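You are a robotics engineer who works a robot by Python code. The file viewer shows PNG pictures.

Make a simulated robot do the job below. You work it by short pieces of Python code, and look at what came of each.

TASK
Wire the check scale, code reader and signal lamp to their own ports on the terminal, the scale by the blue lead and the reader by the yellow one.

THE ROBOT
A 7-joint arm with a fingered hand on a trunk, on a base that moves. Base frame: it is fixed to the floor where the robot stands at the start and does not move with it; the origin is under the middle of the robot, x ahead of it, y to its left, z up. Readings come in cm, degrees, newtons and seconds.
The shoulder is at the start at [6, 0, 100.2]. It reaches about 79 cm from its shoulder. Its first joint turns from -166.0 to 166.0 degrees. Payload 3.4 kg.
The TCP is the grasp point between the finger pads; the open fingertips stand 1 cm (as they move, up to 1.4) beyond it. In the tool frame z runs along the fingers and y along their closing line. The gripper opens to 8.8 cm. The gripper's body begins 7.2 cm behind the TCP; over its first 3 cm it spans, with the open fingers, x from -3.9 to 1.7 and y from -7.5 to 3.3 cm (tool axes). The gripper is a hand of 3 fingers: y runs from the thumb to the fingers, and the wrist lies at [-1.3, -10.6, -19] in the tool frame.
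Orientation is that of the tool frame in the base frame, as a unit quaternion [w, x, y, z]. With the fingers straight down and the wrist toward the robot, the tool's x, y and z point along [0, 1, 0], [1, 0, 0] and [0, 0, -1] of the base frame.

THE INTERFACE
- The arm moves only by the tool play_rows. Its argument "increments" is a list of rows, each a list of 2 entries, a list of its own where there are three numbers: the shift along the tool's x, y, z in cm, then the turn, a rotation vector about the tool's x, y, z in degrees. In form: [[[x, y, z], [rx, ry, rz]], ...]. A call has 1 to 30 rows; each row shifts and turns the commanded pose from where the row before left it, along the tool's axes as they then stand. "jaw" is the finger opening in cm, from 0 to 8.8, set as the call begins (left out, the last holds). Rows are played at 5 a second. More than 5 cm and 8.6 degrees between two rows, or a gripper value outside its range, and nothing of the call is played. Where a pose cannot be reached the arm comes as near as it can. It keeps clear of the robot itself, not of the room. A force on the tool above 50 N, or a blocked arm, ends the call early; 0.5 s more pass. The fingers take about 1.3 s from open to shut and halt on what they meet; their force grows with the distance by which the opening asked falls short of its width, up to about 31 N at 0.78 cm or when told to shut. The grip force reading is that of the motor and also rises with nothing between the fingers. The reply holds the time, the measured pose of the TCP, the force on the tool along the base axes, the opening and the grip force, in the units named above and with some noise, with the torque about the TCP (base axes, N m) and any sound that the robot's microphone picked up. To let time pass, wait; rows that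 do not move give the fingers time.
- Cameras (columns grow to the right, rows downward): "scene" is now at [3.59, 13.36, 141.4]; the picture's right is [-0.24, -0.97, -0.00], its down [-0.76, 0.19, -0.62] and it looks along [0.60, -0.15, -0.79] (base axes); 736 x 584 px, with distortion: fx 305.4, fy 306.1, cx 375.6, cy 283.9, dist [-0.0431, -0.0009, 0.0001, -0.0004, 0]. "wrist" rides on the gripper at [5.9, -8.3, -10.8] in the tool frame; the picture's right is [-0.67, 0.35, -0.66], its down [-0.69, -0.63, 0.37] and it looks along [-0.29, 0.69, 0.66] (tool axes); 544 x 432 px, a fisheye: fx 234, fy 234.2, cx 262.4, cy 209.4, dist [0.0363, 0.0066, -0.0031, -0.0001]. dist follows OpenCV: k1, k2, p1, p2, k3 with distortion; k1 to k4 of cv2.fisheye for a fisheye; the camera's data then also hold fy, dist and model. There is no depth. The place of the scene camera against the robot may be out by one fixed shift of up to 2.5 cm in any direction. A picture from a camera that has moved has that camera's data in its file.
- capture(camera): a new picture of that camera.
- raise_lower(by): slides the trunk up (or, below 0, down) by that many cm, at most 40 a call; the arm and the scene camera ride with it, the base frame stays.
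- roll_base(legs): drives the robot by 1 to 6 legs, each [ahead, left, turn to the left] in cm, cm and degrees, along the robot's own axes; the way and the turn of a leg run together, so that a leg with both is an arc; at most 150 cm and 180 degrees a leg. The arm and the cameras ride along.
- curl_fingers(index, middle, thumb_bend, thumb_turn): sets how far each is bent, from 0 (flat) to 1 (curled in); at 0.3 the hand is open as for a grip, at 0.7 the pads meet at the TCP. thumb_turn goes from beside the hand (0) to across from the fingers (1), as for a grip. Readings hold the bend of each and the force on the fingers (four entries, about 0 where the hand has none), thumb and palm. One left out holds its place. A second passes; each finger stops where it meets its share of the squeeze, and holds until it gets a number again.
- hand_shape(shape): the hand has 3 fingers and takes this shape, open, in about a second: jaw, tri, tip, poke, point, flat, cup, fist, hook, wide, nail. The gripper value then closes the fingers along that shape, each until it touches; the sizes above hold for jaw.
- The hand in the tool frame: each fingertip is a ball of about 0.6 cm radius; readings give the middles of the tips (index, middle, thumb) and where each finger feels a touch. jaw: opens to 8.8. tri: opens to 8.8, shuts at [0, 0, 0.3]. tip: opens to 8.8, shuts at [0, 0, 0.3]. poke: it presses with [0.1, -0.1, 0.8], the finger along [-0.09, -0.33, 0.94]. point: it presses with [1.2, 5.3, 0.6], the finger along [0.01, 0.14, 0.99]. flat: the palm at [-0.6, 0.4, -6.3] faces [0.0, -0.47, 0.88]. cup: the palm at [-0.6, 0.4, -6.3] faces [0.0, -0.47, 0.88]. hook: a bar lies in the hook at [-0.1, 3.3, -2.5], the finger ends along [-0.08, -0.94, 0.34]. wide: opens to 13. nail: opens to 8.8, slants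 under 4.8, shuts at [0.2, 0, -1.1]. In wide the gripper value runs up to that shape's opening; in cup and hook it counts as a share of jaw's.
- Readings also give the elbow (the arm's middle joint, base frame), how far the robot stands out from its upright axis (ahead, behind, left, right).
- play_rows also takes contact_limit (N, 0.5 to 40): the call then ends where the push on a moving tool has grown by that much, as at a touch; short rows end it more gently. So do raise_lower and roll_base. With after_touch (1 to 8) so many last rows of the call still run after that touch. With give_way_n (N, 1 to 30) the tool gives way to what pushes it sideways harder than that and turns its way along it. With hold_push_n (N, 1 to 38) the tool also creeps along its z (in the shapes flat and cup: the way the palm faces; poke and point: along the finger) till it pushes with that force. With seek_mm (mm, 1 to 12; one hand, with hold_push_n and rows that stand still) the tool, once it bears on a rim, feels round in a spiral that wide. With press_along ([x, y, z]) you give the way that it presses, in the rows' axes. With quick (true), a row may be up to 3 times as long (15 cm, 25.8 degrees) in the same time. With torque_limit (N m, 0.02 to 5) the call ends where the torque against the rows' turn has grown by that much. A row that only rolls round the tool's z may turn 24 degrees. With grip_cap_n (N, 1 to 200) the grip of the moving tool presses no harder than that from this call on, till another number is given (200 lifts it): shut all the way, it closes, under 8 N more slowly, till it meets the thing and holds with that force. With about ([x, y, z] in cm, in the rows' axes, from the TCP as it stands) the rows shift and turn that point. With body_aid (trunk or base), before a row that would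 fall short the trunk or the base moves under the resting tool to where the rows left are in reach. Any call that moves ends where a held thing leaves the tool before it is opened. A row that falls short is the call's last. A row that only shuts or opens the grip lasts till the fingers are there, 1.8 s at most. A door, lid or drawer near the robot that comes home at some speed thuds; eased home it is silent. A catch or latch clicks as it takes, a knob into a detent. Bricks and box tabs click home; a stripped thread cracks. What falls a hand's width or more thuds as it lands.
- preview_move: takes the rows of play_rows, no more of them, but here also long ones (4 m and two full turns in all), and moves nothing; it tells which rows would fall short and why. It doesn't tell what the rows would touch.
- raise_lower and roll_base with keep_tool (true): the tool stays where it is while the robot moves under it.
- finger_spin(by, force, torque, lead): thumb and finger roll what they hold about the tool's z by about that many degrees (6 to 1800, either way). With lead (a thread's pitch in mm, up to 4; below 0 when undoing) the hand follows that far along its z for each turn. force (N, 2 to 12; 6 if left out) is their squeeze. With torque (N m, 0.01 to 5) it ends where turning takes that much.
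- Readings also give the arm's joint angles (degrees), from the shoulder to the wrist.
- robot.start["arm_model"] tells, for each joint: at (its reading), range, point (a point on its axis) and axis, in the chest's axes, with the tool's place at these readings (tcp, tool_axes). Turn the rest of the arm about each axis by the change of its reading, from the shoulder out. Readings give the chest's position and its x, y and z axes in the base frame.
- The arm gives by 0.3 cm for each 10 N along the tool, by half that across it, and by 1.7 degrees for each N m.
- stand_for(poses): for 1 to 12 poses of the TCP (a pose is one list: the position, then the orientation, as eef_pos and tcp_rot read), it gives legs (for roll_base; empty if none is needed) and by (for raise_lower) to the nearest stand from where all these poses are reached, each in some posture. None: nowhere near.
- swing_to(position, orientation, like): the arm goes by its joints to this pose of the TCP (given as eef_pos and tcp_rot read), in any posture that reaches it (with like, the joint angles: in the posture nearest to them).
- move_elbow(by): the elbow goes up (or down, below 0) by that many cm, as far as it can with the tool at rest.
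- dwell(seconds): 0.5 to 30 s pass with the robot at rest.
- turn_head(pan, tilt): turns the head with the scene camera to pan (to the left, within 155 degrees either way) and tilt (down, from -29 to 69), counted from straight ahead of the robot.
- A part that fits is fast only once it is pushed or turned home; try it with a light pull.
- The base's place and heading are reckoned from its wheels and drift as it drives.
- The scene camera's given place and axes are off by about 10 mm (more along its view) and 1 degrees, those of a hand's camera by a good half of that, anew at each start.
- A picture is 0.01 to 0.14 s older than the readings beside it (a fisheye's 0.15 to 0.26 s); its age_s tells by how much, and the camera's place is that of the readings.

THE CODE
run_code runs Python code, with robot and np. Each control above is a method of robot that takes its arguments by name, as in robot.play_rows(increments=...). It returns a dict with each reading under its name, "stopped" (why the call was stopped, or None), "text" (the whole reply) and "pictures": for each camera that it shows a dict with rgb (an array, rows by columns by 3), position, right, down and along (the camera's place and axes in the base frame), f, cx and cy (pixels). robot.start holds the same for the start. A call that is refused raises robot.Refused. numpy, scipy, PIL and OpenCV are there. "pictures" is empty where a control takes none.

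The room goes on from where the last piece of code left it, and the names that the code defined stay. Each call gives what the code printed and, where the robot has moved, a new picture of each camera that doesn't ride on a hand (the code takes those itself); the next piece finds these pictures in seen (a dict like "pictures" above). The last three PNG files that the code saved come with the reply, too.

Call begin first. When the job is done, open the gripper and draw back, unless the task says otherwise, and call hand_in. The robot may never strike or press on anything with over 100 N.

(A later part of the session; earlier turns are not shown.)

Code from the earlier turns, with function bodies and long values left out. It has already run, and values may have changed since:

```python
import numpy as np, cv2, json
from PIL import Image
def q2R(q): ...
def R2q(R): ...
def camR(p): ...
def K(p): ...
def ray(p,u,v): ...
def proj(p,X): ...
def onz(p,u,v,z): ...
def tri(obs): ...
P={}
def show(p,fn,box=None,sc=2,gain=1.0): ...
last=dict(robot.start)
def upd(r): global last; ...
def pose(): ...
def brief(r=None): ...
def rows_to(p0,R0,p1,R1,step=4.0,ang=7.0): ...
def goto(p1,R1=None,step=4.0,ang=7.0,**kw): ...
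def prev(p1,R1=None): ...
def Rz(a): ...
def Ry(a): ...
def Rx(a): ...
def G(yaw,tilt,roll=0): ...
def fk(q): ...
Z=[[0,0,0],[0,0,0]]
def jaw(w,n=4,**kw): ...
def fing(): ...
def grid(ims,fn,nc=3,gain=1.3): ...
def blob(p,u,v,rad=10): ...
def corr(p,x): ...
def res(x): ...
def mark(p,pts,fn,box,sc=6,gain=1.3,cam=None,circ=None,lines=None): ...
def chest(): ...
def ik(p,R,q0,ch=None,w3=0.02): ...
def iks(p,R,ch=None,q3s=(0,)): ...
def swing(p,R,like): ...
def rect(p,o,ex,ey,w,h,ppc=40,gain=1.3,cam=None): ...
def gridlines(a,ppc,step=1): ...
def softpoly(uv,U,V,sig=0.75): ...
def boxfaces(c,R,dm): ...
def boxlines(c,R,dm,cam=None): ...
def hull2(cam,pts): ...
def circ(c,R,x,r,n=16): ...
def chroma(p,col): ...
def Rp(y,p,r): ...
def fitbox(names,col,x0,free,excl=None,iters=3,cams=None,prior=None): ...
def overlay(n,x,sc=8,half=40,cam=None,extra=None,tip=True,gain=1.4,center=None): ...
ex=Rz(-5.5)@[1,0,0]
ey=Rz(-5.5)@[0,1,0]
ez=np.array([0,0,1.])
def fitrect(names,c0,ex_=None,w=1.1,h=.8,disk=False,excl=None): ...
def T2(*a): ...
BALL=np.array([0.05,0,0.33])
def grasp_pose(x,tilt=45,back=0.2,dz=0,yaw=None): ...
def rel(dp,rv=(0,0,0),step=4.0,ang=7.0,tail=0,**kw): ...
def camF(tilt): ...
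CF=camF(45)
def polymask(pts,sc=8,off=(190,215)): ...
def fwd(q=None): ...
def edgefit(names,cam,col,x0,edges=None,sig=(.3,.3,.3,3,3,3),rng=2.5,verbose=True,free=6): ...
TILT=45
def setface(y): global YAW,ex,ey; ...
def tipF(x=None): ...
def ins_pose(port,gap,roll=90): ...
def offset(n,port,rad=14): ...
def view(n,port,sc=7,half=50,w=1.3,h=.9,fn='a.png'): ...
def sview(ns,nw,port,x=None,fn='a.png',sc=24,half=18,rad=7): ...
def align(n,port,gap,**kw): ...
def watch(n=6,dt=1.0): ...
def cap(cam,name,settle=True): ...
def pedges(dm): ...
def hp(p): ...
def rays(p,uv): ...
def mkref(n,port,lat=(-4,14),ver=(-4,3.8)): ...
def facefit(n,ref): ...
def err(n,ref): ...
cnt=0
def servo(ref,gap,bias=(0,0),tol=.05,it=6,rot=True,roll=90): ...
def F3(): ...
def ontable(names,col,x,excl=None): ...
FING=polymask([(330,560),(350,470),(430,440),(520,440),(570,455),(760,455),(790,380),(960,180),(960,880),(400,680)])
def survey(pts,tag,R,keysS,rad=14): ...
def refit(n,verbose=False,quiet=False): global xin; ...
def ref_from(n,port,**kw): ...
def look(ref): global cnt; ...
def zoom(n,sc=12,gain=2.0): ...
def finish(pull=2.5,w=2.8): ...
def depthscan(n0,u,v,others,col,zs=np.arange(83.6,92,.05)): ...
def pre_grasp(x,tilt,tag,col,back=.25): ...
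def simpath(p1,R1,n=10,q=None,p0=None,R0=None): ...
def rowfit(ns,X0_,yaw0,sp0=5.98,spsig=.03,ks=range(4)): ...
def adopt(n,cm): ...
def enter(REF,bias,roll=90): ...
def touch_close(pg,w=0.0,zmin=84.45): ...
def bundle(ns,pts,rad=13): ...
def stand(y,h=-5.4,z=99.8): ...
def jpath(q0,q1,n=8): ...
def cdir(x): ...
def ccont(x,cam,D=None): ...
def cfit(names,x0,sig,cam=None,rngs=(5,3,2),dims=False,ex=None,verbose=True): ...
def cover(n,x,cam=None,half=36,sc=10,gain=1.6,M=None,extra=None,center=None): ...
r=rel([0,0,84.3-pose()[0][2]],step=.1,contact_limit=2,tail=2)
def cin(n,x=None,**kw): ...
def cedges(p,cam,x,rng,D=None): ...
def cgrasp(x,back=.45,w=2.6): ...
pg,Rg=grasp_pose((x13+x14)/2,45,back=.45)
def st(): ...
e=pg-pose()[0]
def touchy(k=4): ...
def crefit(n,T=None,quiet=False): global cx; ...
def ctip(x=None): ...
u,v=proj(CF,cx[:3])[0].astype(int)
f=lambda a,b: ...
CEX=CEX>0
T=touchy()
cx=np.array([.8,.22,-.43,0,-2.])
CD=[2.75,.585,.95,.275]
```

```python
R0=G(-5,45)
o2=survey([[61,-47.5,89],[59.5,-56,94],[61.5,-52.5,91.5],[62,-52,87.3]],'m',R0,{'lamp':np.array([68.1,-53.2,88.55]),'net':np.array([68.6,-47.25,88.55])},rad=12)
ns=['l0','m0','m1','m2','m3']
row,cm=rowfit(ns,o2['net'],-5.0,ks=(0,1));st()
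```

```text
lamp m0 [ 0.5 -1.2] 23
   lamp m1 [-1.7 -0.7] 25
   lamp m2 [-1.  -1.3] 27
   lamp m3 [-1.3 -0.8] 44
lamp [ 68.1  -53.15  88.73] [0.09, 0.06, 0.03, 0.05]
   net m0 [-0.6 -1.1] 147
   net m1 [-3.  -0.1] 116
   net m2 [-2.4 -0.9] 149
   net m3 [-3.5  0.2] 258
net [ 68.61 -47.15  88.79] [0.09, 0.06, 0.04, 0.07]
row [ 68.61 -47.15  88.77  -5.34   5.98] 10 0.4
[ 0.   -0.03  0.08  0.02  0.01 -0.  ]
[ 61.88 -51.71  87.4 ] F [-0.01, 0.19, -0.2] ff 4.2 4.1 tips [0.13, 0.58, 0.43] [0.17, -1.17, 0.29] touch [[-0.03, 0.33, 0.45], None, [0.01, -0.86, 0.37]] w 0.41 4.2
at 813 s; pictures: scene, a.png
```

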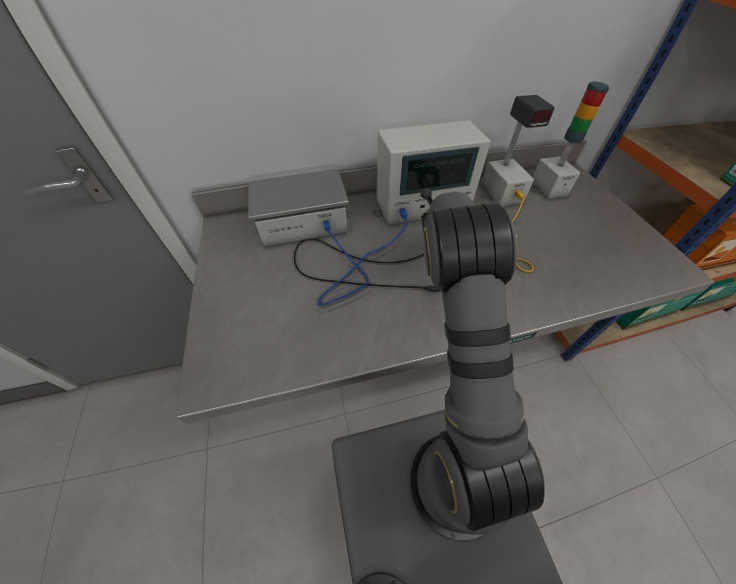

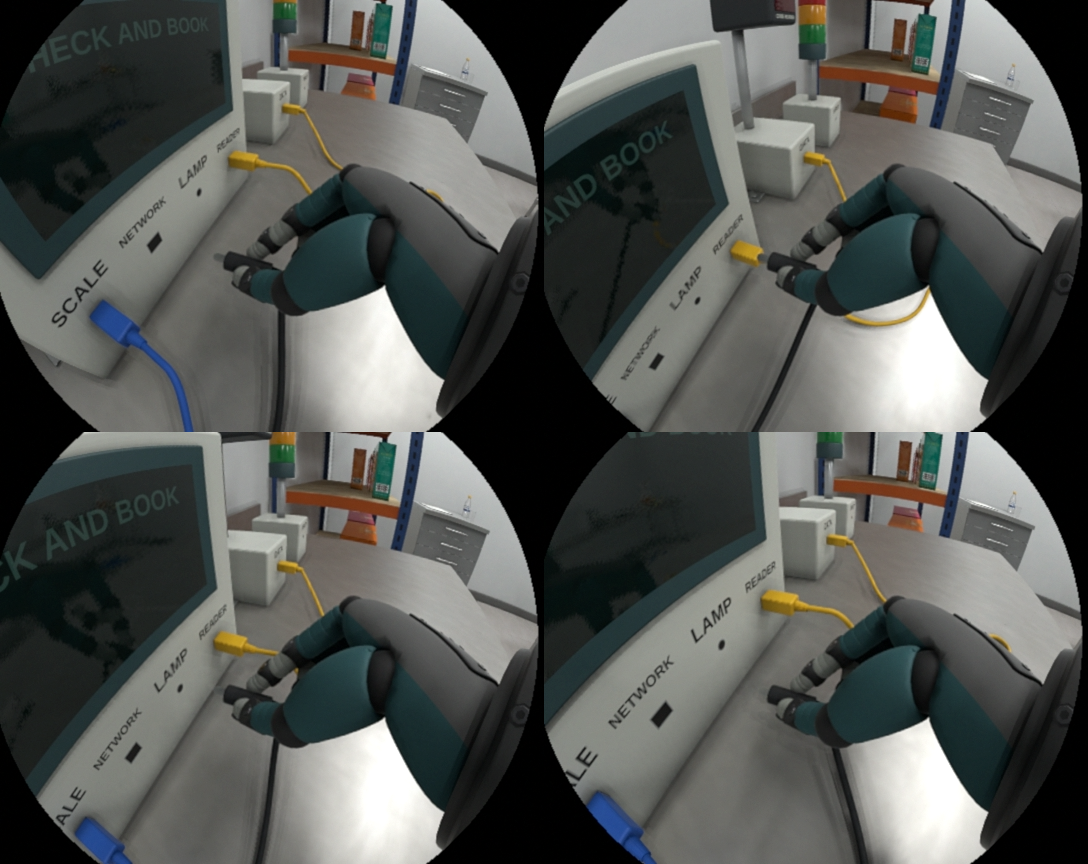

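```python
setface(-5.15)
def RFof(p): return p['Rt']@G(0,TILT).T
def cpose(port,gap,roll=0):
    RF=Rz(YAW)@Rx(roll)@(Rz(cx[3])@Ry(-cx[4])).T;return port-ex*gap-RF@ctip(),RF@G(0,TILT)
def portz(n,X,z,rad=9):
    p=P[n];u,v=proj(p,X)[0];a,b,m=blob(p,u,v,rad);return onz(p,a,b,z)
def cerr(n,ref):
    x,rm=facefit(n,ref);p=P[n];e=ref['port']-(p['tcp']+RFof(p)@ctip());d=Rz(YAW).T@RFof(p)@cdir(cx)
    print(n,'cam corr',x.round(2),'rms',round(rm,3),'| port-tip',np.round([e@ex,e@ey,e[2]],2),'| plug yaw,pitch',np.degrees([d[1],d[2]]).round(1));return e
def clook(ref,k=3):
    global cnt;cnt+=1;n='g%d'%cnt;T=touchy(k);y=-(T[0,1]+T[1,1])/2;crefit.y=.5*crefit.y+.5*y
    cap('wrist',n);crefit(n,quiet=True);e=cerr(n,ref);F=np.array(last['mean force']);print('   plug',cx.round(2),'n',len(cfit.M[0][1]),'ty',round(y,2),'F',np.round([F@ex,F@ey,F[2]],1),'grip',last['finger forces'][0],last.get('heard') or '');return n,e
def cview(n,port,half=26,sc=14,lines=True,gain=1.7):
    p=P[n];RF=RFof(p);ph=np.linspace(0,6.283,30)[:,None];cir=port+.325*(np.cos(ph)*ey+np.sin(ph)*ez);cir=(cir-p['tcp'])@RF
    if lines: return cover(n,cx,cam=CF,half=half,sc=sc,gain=gain,extra=[cir],center=np.array([2.6,.2,-.4]),M=cfit.M[0][1])
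    u,v=proj(CF,np.array([2.6,.2,-.4]))[0].astype(int)
    return cv2.resize(np.clip(p['rgb'].astype(float)*gain,0,255).astype(np.uint8)[v-half:v+half,u-half:u+half],None,fx=sc,fy=sc,interpolation=cv2.INTER_CUBIC)
def cservo(ref,gap,bias=(0,0),tol=.06,it=5):
    for i in range(it):
        n,e=clook(ref);d=e-ex*gap+ey*bias[0]+ez*bias[1]
        if abs(d@ey)<tol and abs(d[2])<tol and abs(d@ex)<.15: return n,True
        r=rel(d*(1 if np.linalg.norm(d)>.3 else .8),step=.3,contact_limit=2)
        if r['stopped']: return n,False
    return n,False
crefit('m3',touchy());XP=portz('m3',o2['lamp'],88.63);print(XP)
pi_,Ri=cpose(XP,1.4);goto(pi_,Ri,step=.7,contact_limit=2.5);brief()
T=touchy();cap('wrist','m4');crefit('m4',T);XP=portz('m4',XP,88.63);print(XP)
REF=mkref('m4',XP,lat=(-8,9),ver=(-3.5,3.6));e=cerr('m4',REF)
grid([cview('m4',XP,half=34,sc=11),cview('m4',XP,half=34,sc=11,lines=False)],'a.png',2,1)
```

```text
plug [ 0.75  0.23 -0.62  1.68  0.71] tip [ 3.07  0.3  -0.59] n 13 rms 0.09
[ 68.16630241 -53.17187704  88.63      ]
{'t': 815.4, 'stopped': None, 'eef_pos': [63.77, -53.24, 89.18], 'tcp_rot': [0.019, 0.925, -0.054, 0.375], 'ft_force': [0.5, 0.8, 0.3], 'torque': [-0.02, -0.02, 0.03], 'width': 0.41, 'gripper_force': 4.5, 'joint angles': [6.4, 39.8, -10.1, 87.3, 103.5, -23.6, -19.7], 'elbow': [26.1, -30.84, 117.7]}
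plug [ 0.75  0.26 -0.58  2.4   2.14] tip [ 3.07  0.36 -0.49] n 9 rms 0.13
[ 68.22275045 -53.2533499   88.63      ]
ref px 4767
m4 cam corr [0. 0. 0. 0. 0. 0.] rms 0.0 | port-tip [ 1.31 -0.01 -0.03] | plug yaw,pitch [1.  1.4]
at 817 s; pictures: scene, a.png
```

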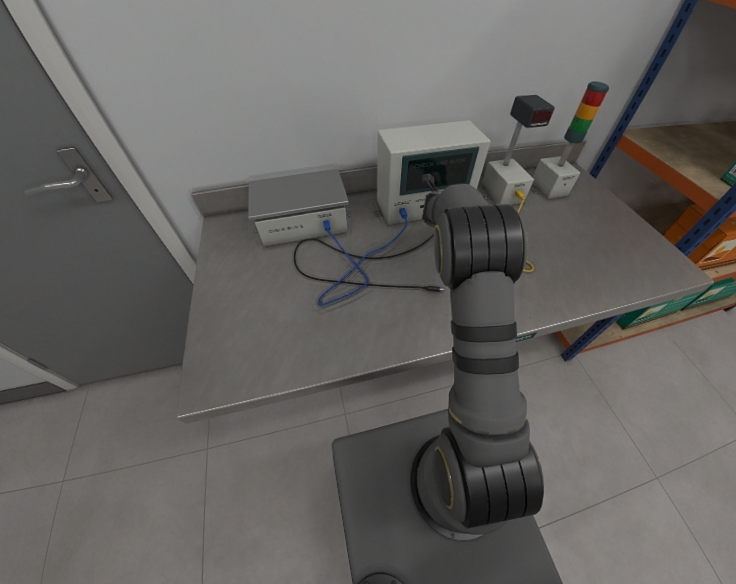

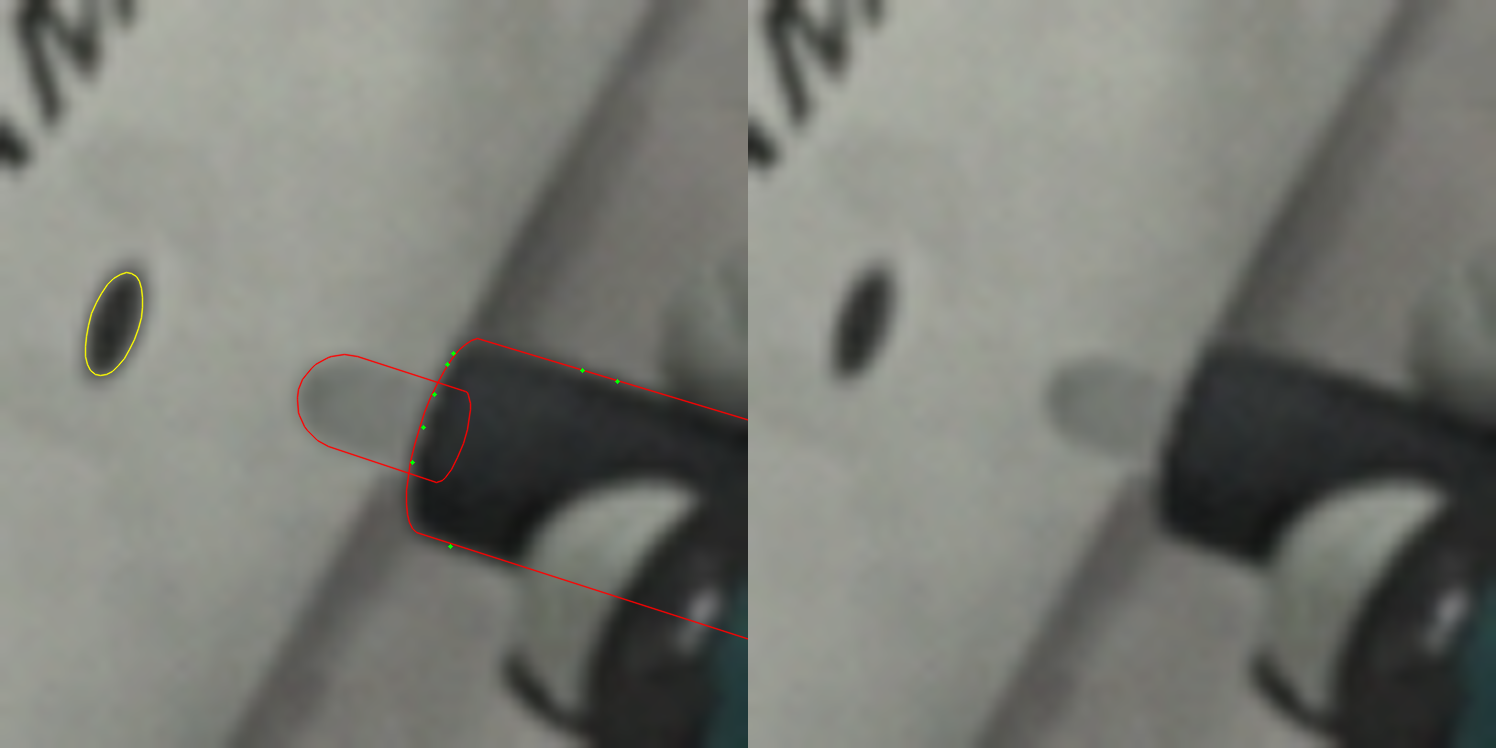

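```python
cedges.hi=45
n,ok=cservo(REF,.35);print(ok);a=[cview(n,XP),cview(n,XP,lines=False)]
if ok:
    r=rel(ex*.9,step=.07,contact_limit=2);n2,e=clook(REF);st();a+=[cview(n2,XP),cview(n2,XP,lines=False)]
grid(a,'a.png',2,1)
```

```text
g45 cam corr [-0.    0.   -0.   -0.   -0.02  0.  ] rms 0.005 | port-tip [ 1.31 -0.   -0.01] | plug yaw,pitch [1.4 2. ]
   plug [ 0.75  0.24 -0.61  2.78  2.66] n 13 ty 0.22 F [ 0.1 -0.1 -0.3] grip 4.2 
g46 cam corr [ 0.05 -0.1   0.07 -0.02 -0.04  0.01] rms 0.017 | port-tip [ 0.34  0.02 -0.02] | plug yaw,pitch [1.1 1.9]
   plug [ 0.74  0.25 -0.62  2.54  2.56] n 13 ty 0.25 F [-0.1  0.1  0.2] grip 4.1 
True
STOP stopped in row 9: the held thing left the tool; the commanded pose is now the measured one
code115:6: RuntimeWarning: Mean of empty slice.
  T=np.array(T).mean(0);return T
numpy/_core/_methods.py:144: RuntimeWarning: invalid value encountered in scalar divide
  ret = ret.dtype.type(ret / rcount)
Traceback (most recent call last):
  File "code119", line 4, in <module>
    r=rel(ex*.9,step=.07,contact_limit=2);n2,e=clook(REF);st();a+=[cview(n2,XP),cview(n2,XP,lines=False)]
                                               ~~~~~^^^^^
  File "code118", line 11, in clook
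    global cnt;cnt+=1;n='g%d'%cnt;T=touchy(k);y=-(T[0,1]+T[1,1])/2;crefit.y=.5*crefit.y+.5*y
                                                  ~^^^^^
IndexError: invalid index to scalar variable.
at 825 s; pictures: scene
```

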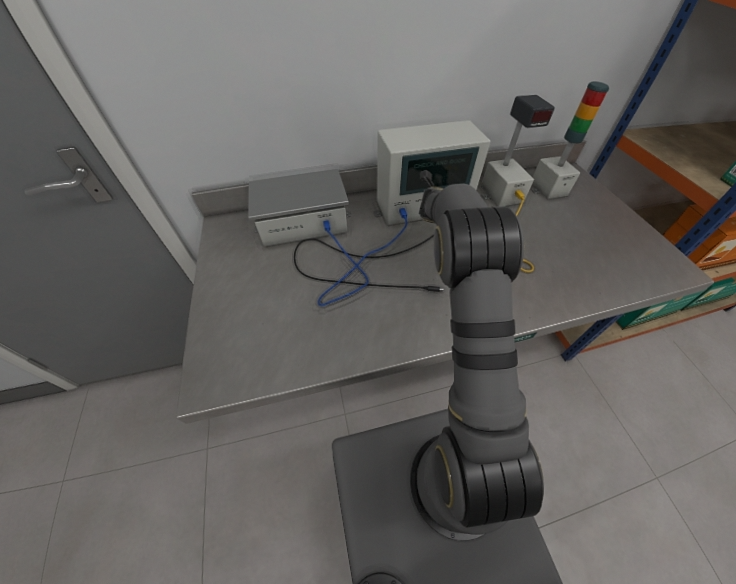

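```python
print(r['text']);st();cap('wrist','m5');show(P['m5'],'a.png',None,2,1.3);grid(a+[cview('m5',XP,lines=False)],'b.png',3,1)
```

```text
t: 823.1
eef_pos: [65.24, -53.23, 89.25]
tcp_rot: [0.02, 0.925, -0.054, 0.376]
ft_force: [0.3, -0.1, -1.9]
torque: [0.0, 0.03, 0.01]
width: 0.0
gripper_force: 2.8
shape: tip
bend: [0.69, 0.93, 0.7, 1.0]
finger forces: [0.0, 0.0, 0.0, 0.1, 0.0, 0.0]
fingertips: [[0.19, 0.34, 0.27], [-0.66, -0.28, -3.92], [-0.02, -0.66, 0.21]]
joint angles: [7.8, 42.4, -7.9, 82.6, 106.5, -25.2, -23.7]
elbow: [26.41, -30.81, 116.7]
joints allow a turn about the tool's z of: [70.0, -10.0]
trunk travel left (down, up): [-47.1, 11.9]
robot x, y, heading: [1.42, -25.04, -5.5]
stands out: [67.4, 27.6, 28.0, 27.2]
chest position: [1.45, -25.05, 99.64]
chest axes: [[0.9954, -0.0963, 0.0], [0.0963, 0.9954, -0.0003], [0.0001, 0.0003, 1.0]]
head pan, tilt: [-14.1, 51.8]
stopped in row 9: the held thing left the tool; the commanded pose is now the measured one
[ 65.24 -53.22  89.26] F [-0.16, 0.24, -0.11] ff 0.0 0.0 tips [0.3, 0.1, 0.31] [-0.28, -0.39, 0.21] touch None w 0.0 10.0
at 825 s; pictures: scene, a.png
```

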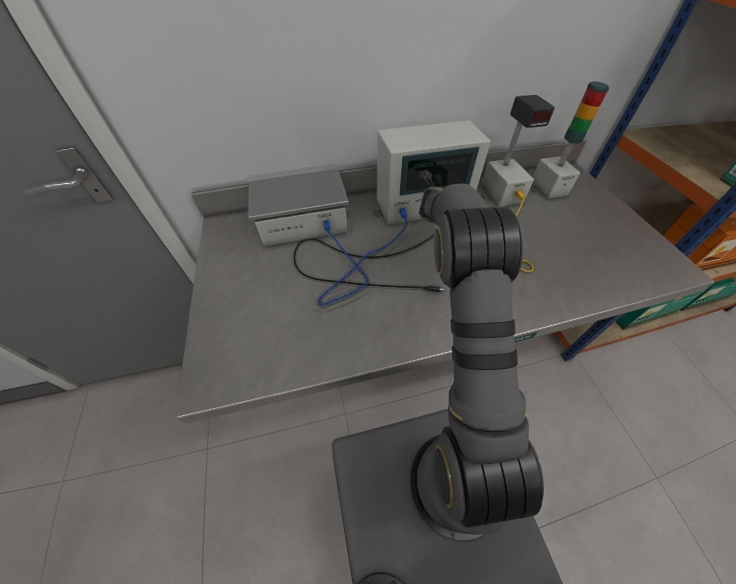

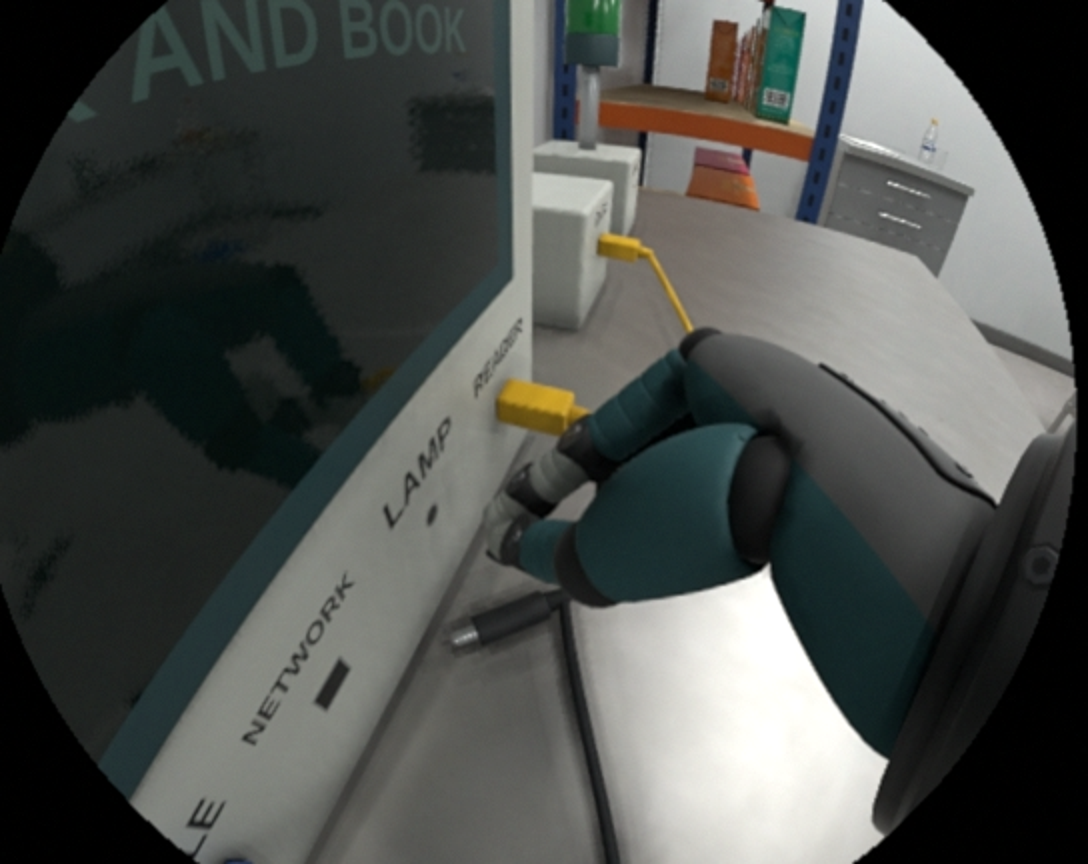

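```python
rel(-ex*3+ez*1,step=1,contact_limit=3);jaw(2.5,4)
cap('wrist','m6');cedges.table=True;cedges.hi=45
p=P['m5'];A=onz(p,478/2,632/2,84.13);B=onz(p,545/2,604/2,84.13);print(A,B,np.degrees(np.arctan2(*(A-B)[1::-1])))
xA=np.r_[(A+B)/2,np.degrees(np.arctan2(*(A-B)[1::-1])),0]
xA=cfit(['m6'],xA,(1,1,.01,8,.1),rngs=(4,3,2),ex=FING);im=cover('m6',xA,half=50,sc=8,M=cfit.M[0][1])
rel(-ex*3+ez*3,step=1,contact_limit=3)
r=upd(robot.hand_shape(shape='nail'));fing();ims=[]
for w in(3,2,1.2,.6):
    jaw(w,6);fing();cap('wrist','n%g'%w);ims.append(cv2.resize(np.clip(P['n%g'%w]['rgb'][170:330,200:360]*1.5,0,255).astype(np.uint8),None,fx=5,fy=5,interpolation=cv2.INTER_CUBIC))
grid([im]+ims[1:],'a.png',2,1)
```

```text
[ 66.36899067 -51.42926979  84.13      ] [ 64.25629511 -53.18536838  84.13      ] 39.733776658878995
cfit [ 65.54 -52.28  84.13  38.69   0.  ] [2.75 0.58 0.95 0.28] n [16] rms px 0.1
{'shape': 'nail', 'width': 8.2, 'gripper_force': 0.0, 'bend': [0.31, 0.93, 0.35, 0.98], 'finger forces': [0.0, 0.1, 0.1, 0.1, 0.0, 0.0], 'fingertips': [[-0.01, 4.92, 0.17], [-0.65, -0.35, -3.88], [0.06, -4.93, 0.22]]} {}
{'shape': 'nail', 'width': 3.03, 'gripper_force': 0.0, 'bend': [0.66, 0.93, 0.49, 1.0], 'finger forces': [0.0, 0.0, 0.0, 0.0, 0.0, 0.0], 'fingertips': [[0.14, 2.18, -1.11], [-0.85, -0.35, -3.88], [0.06, -2.15, -1.2]]} {}
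{'shape': 'nail', 'width': 2.1, 'gripper_force': 0.1, 'bend': [0.71, 0.93, 0.5, 1.0], 'finger forces': [0.2, 0.1, 0.0, 0.0, 0.0, 0.1], 'fingertips': [[0.19, 1.58, -1.15], [-0.71, -0.3, -3.92], [0.19, -1.7, -1.15]]} {}
{'shape': 'nail', 'width': 1.26, 'gripper_force': 0.0, 'bend': [0.73, 0.93, 0.5, 1.0], 'finger forces': [0.0, 0.0, 0.0, 0.0, 0.0, 0.0], 'fingertips': [[0.16, 1.15, -0.94], [-0.71, -0.3, -3.92], [0.22, -1.25, -1.24]]} {}
{'shape': 'nail', 'width': 0.63, 'gripper_force': 0.2, 'bend': [0.74, 0.93, 0.5, 1.0], 'finger forces': [0.1, 0.0, 0.0, 0.0, 0.0, 0.1], 'fingertips': [[0.29, 0.92, -1.0], [-0.68, -0.3, -3.9], [0.18, -1.06, -1.12]]} {}
at 843 s; pictures: scene, a.png
```

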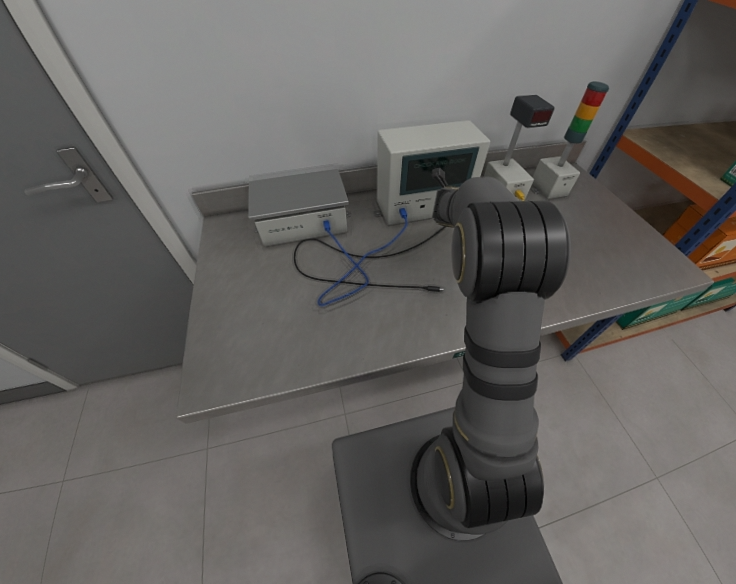

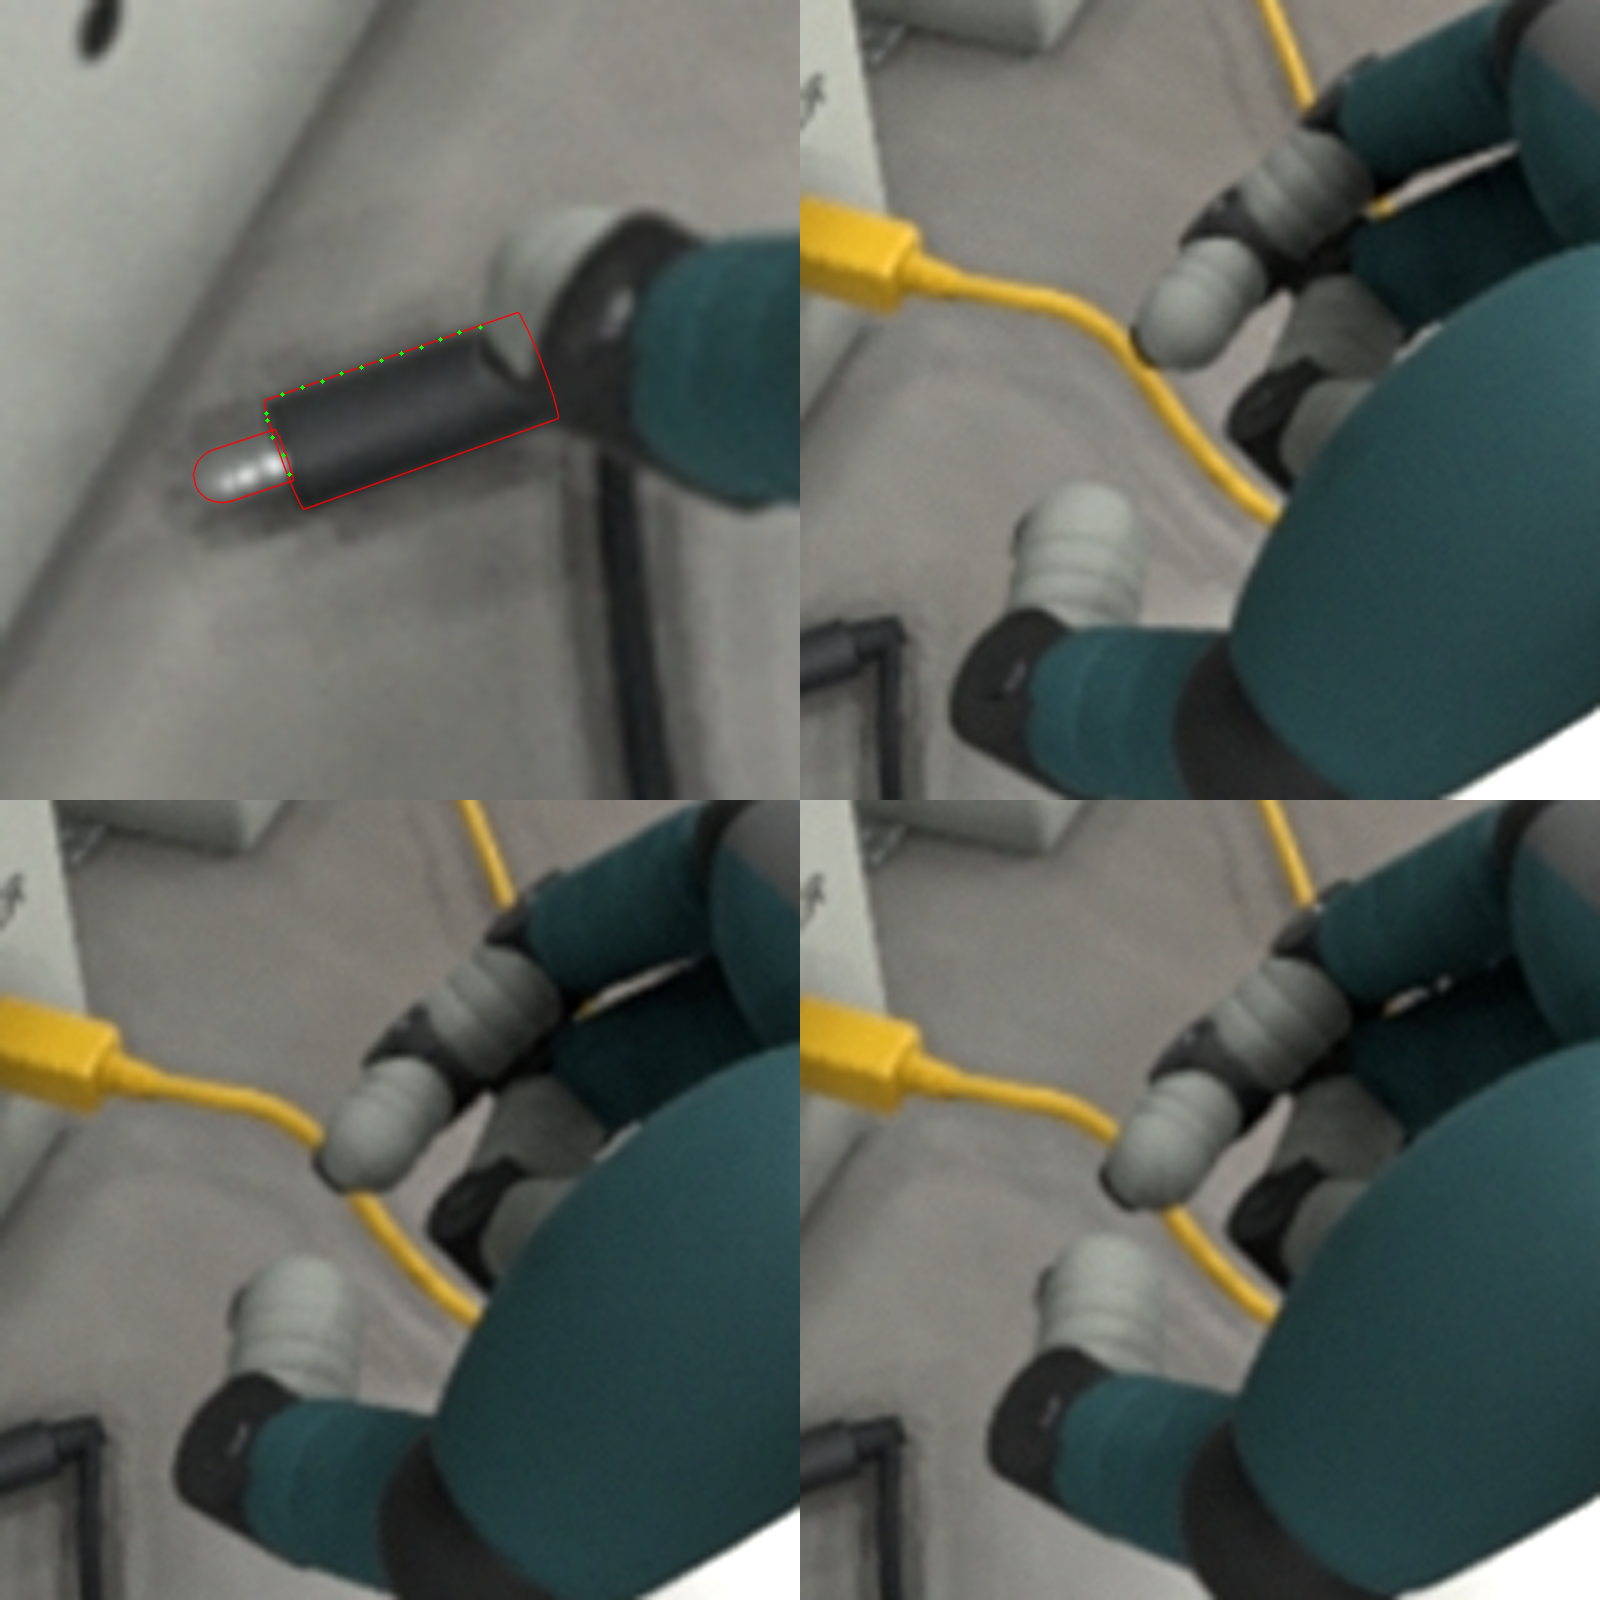

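```python
r=upd(robot.hand_shape(shape='tip'));jaw(2.4,6)
goto([55,-52,91],G(-25,45),step=2,contact_limit=4);cap('wrist','m7');brief()
Image.fromarray(gridlines(rect(P['m7'],[60,-50,83.8],[0,-1,0],[-1,0,0],20,20,50),50)).save('a.png')
simpath(np.array([60,-50,84.5]),G(-45,30),3)
```

```text
{'t': 849.5, 'stopped': None, 'eef_pos': [55.0, -51.96, 90.96], 'tcp_rot': [0.081, 0.902, -0.201, 0.373], 'ft_force': [0.6, 0.3, 0.3], 'torque': [0.02, -0.01, 0.01], 'width': 2.51, 'gripper_force': 0.1, 'joint angles': [0.3, 27.4, -11.3, 104.2, 105.0, -40.5, -6.2], 'elbow': [22.13, -27.96, 121.35]}
[ -1.4  35.8 -11.3  92.2 119.8 -48.4 -15.8] 0.0 dir [ 0.85 -0.52 -0.09] wrist [ 51. -36. 103.] cam [ 59. -44. 101.]
[ -2.   45.8 -11.3  77.5 131.5 -58.1 -23.2] 0.0 dir [ 0.77 -0.61 -0.17] wrist [ 55. -35. 102.] cam [ 62. -44.  99.]
[ -1.3  58.2 -11.3  57.9 140.8 -70.5 -29.5] 0.0 dir [ 0.68 -0.68 -0.26] wrist [ 60. -35. 100.] cam [ 65. -45.  96.]
at 850 s; pictures: scene, a.png
```

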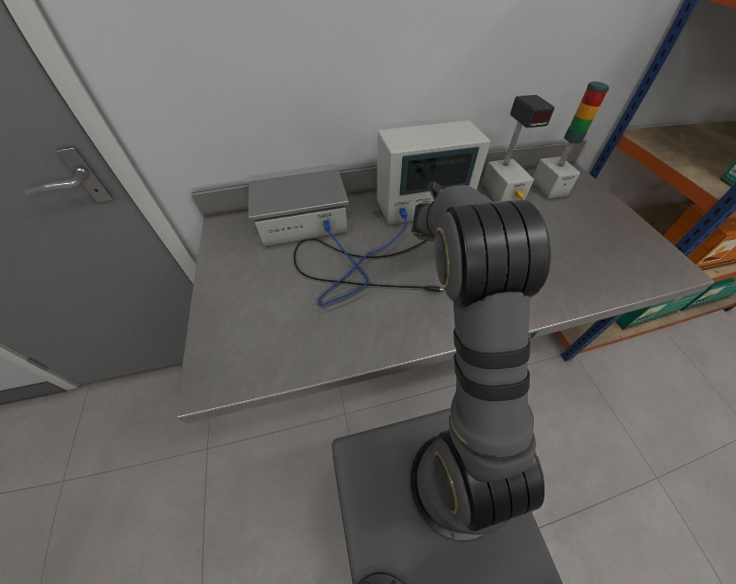

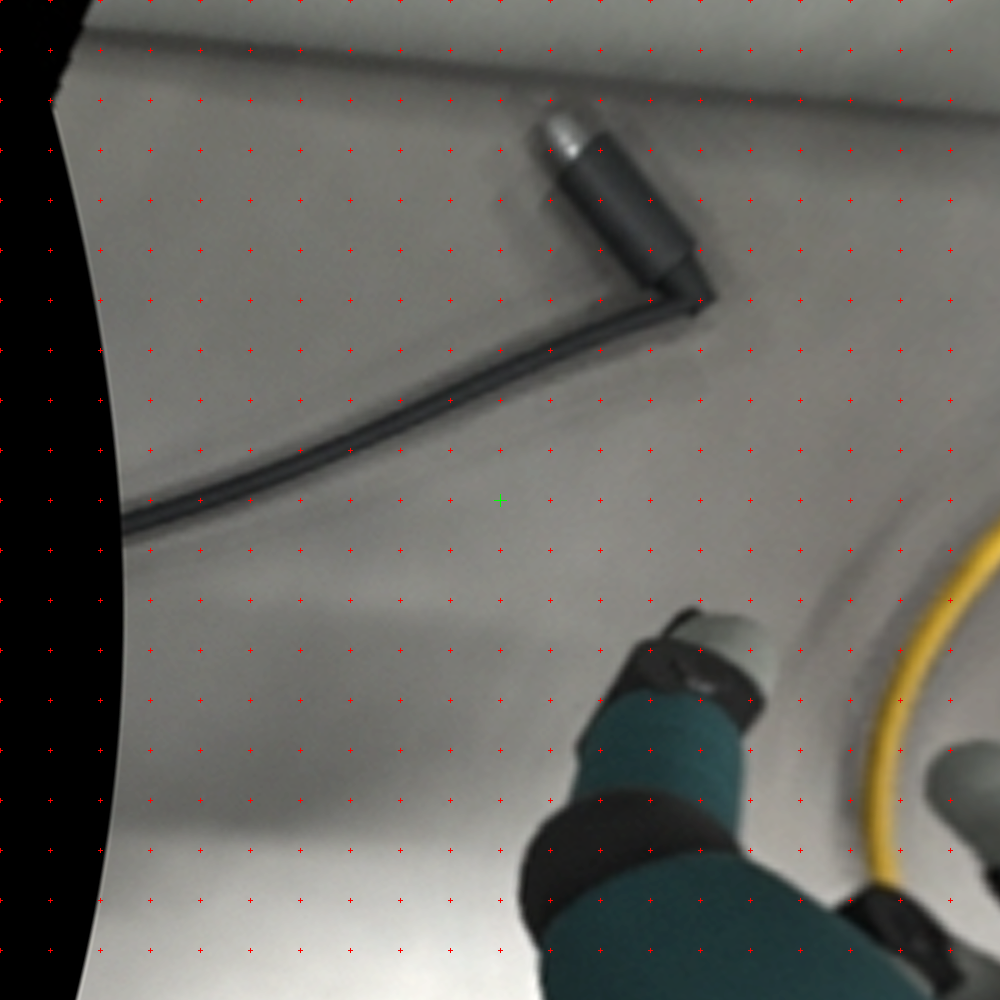

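```python
jaw(0.3,5,grip_cap_n=4)
R1=G(-5,32);c=np.array([63.8,-49.9,84.35])-R1@BALL;print(c)
goto(c+[0,0,3],R1,step=1.5,ang=4,contact_limit=4)
goto(c+[0,0,.4],R1,step=.4,contact_limit=2);r=rel([0,0,-.5],step=.08,contact_limit=1.5);st();cap('wrist','m8')
if r['stopped']: rel([0,0,.08])
r=rel([-10,-1,0],step=.5,contact_limit=3);st();cap('wrist','m9')
grid([P['m8']['rgb'],P['m9']['rgb']],'a.png',2,1.5)
```

```text
[ 63.58355104 -49.88106317  84.60335991]
[ 63.53 -49.81  84.52] F None ff 0.1 1.0 tips [0.1, 0.77, 0.24] [0.02, -0.82, 0.21] touch [None, None, [-0.52, -0.92, 0.81]] w 0.66 0.1
STOP stopped in row 13: the force on the tool changed by as much as was asked; the commanded pose now lies on the row's line, as far along as the tool got
[ 58.18 -50.37  84.6 ] F None ff 0.0 3.4 tips [0.1, 0.77, 0.24] [-0.17, -0.75, 0.19] touch [None, None, [-0.72, -0.92, 0.84]] w 0.44 0.1
at 864 s; pictures: scene, a.png
```

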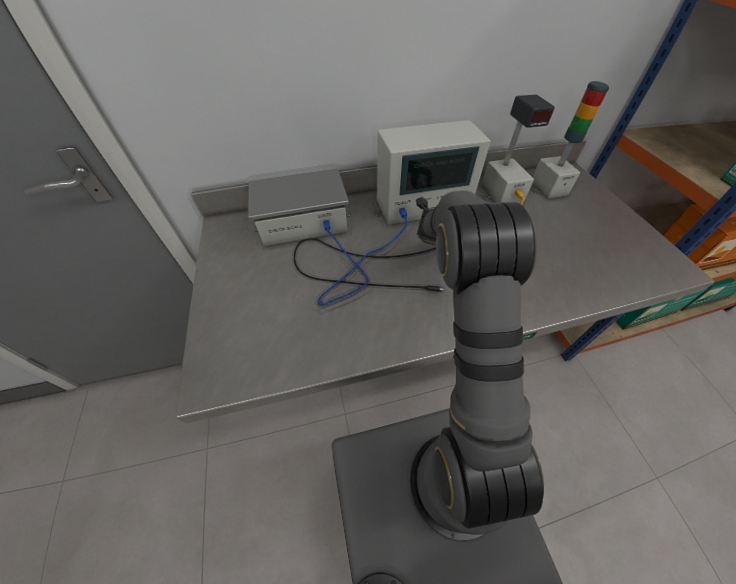

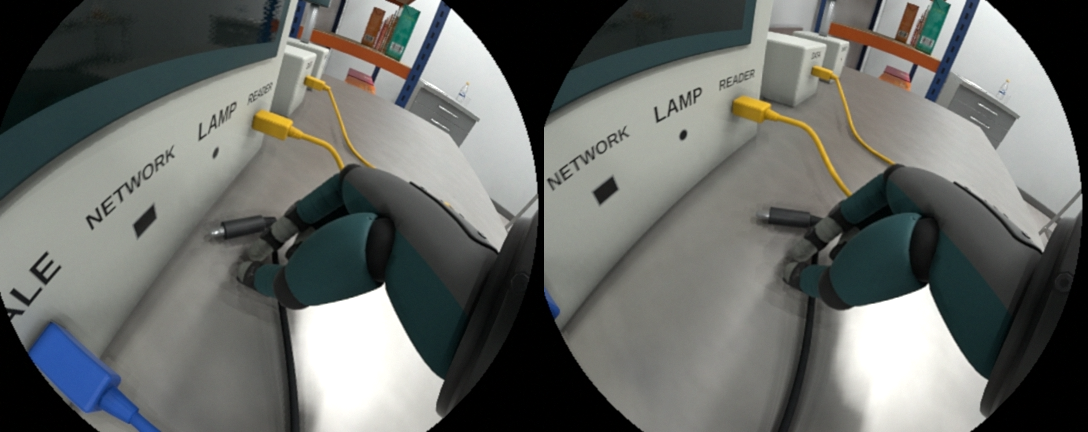

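```python
rel([0,0,.16]);r=rel([-5.5,-.5,0],step=.5,contact_limit=3);st()
rel([0.6,0,.3],step=.3);rel([0,0,5],step=1.5)
r=upd(robot.hand_shape(shape='nail'));jaw(2.2,7)
NB=np.array([.19,0,-1.13])
R1=G(-5,42);c=np.array([61,-48.5,84.35])-R1@NB
goto(c+[0,0,3],R1,step=1.5,ang=4,contact_limit=4);cap('wrist','m10')
goto(c+[0,0,.7],R1,step=.4,contact_limit=2)
for i in range(12):
    rel([0,0,-.12],tail=2)
    if last.get('touch') or last['mean force'][2]>.8: st();print('  ball z',(pose()[0]+pose()[1]@NB)[2].round(2),last['finger forces'])
    if last['mean force'][2]>3: break
rel([0,0,3],step=1)
goto([52,-52,88.5],R1,step=1.5,contact_limit=3);cap('wrist','m11')
show(P['m11'],'a.png',None,2,1.3)
Image.fromarray(gridlines(rect(P['m11'],[55,-52,84.13],[0,-1,0],[-1,0,0],14,14,50),50)).save('b.png')
```

```text
[ 52.84 -50.89  84.67] F None ff 0.1 0.4 tips [0.14, 0.78, 0.3] [0.04, -0.75, 0.33] touch None w 0.45 0.2
[ 61.69 -48.53  83.19] F [-0.06, 0.24, 1.39] ff 0.7 1.5 tips [0.22, 1.73, -1.02] [0.17, -1.89, -1.19] touch [[-0.29, 1.78, -0.59], None, [-0.22, -1.99, -0.44]] w 2.24 0.0
  ball z 84.15 [0.7, 0.0, 0.0, 0.1, 1.5, 0.0]
[ 61.67 -48.54  83.21] F [0.55, -0.31, 5.17] ff 4.5 1.9 tips [0.18, 1.72, -1.0] [0.17, -1.89, -1.19] touch [[-0.17, 1.53, -0.6], None, [-0.17, -1.98, -0.52]] w 2.14 0.0
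  ball z 84.18 [4.5, 0.0, 0.0, 0.1, 1.9, 0.0]
at 893 s; pictures: scene, a.png, b.png
```

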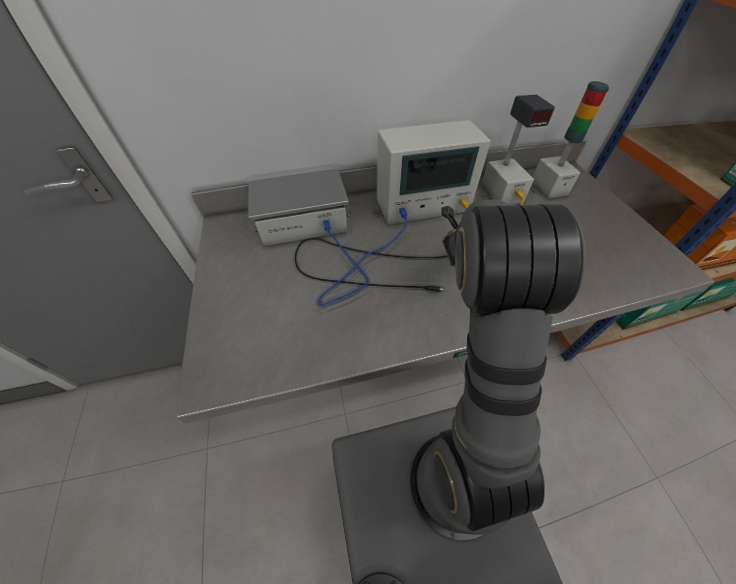

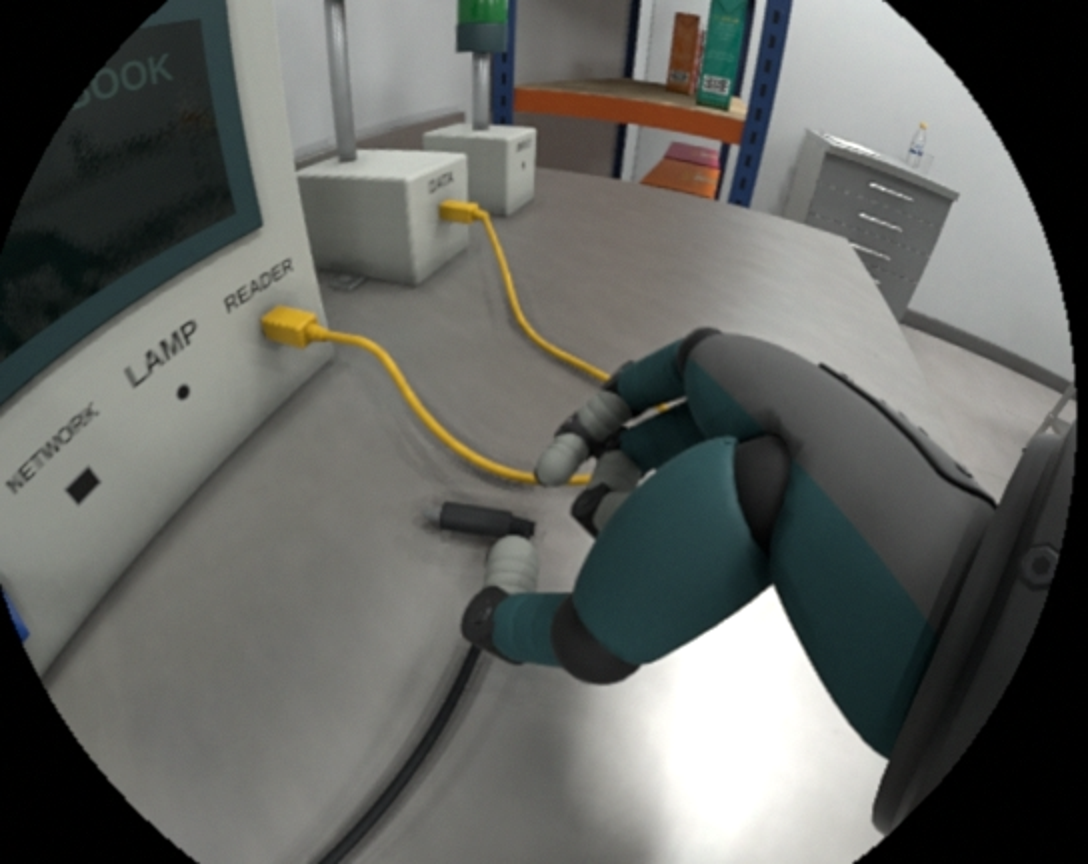

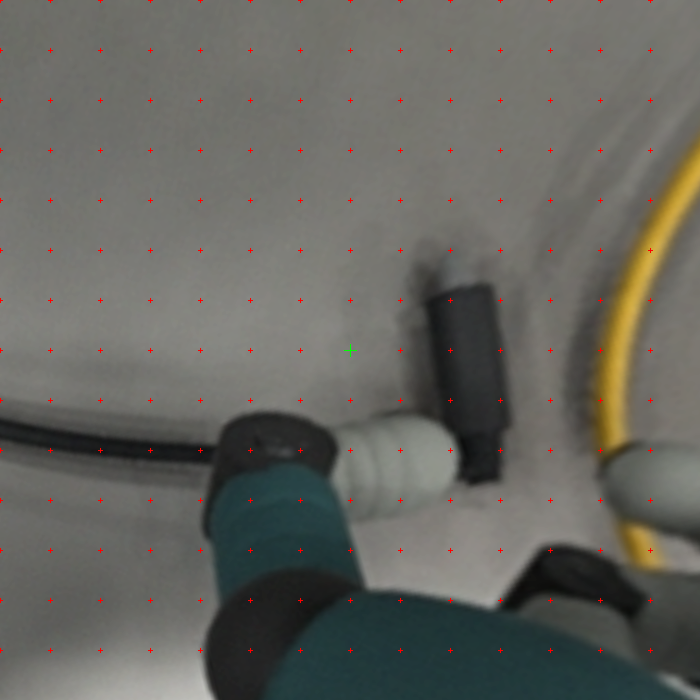

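```python
cedges.table=True;cedges.hi=50
xA=cfit(['m11'],[54.85,-54.4,84.13,7,0],(1,1,.01,8,.1),rngs=(3,2));im=cover('m11',xA,half=50,sc=8,M=cfit.M[0][1])
def npose(x,back=.45,tilt=45,z=84.17):
    R=G(x[3],tilt);c=np.r_[x[:2]-cdir(x)[:2]*back,z];return c-R@NB,R
pg,Rg=npose(xA);jaw(2.0,4)
goto(pg+[0,0,3],Rg,step=1.5,ang=4,contact_limit=4);goto(pg+[0,0,1.3],Rg,step=.5,contact_limit=2);brief();cap('wrist','m12')
x2=cfit(['m12'],xA,(1,1,.01,3,.1),rngs=(3,2));grid([im,cover('m12',x2,half=50,sc=8,M=cfit.M[0][1])],'a.png',2,1)
```

```text
cfit [ 54.73 -54.37  84.13   7.58  -0.  ] [2.75 0.58 0.95 0.28] n [20] rms px 0.5
{'t': 897.5, 'stopped': None, 'eef_pos': [54.88, -54.27, 84.56], 'tcp_rot': [-0.026, 0.922, 0.061, 0.381], 'ft_force': [0.3, -0.2, 0.2], 'torque': [0.0, -0.02, -0.01], 'width': 2.08, 'gripper_force': 0.1, 'joint angles': [28.9, 31.6, 2.4, 112.0, 18.7, -20.1, 44.3], 'elbow': [21.22, -34.85, 120.02]}
cfit [ 54.7  -54.34  84.13   7.61  -0.  ] [2.75 0.58 0.95 0.28] n [7] rms px 0.03
at 898 s; pictures: scene, a.png
```

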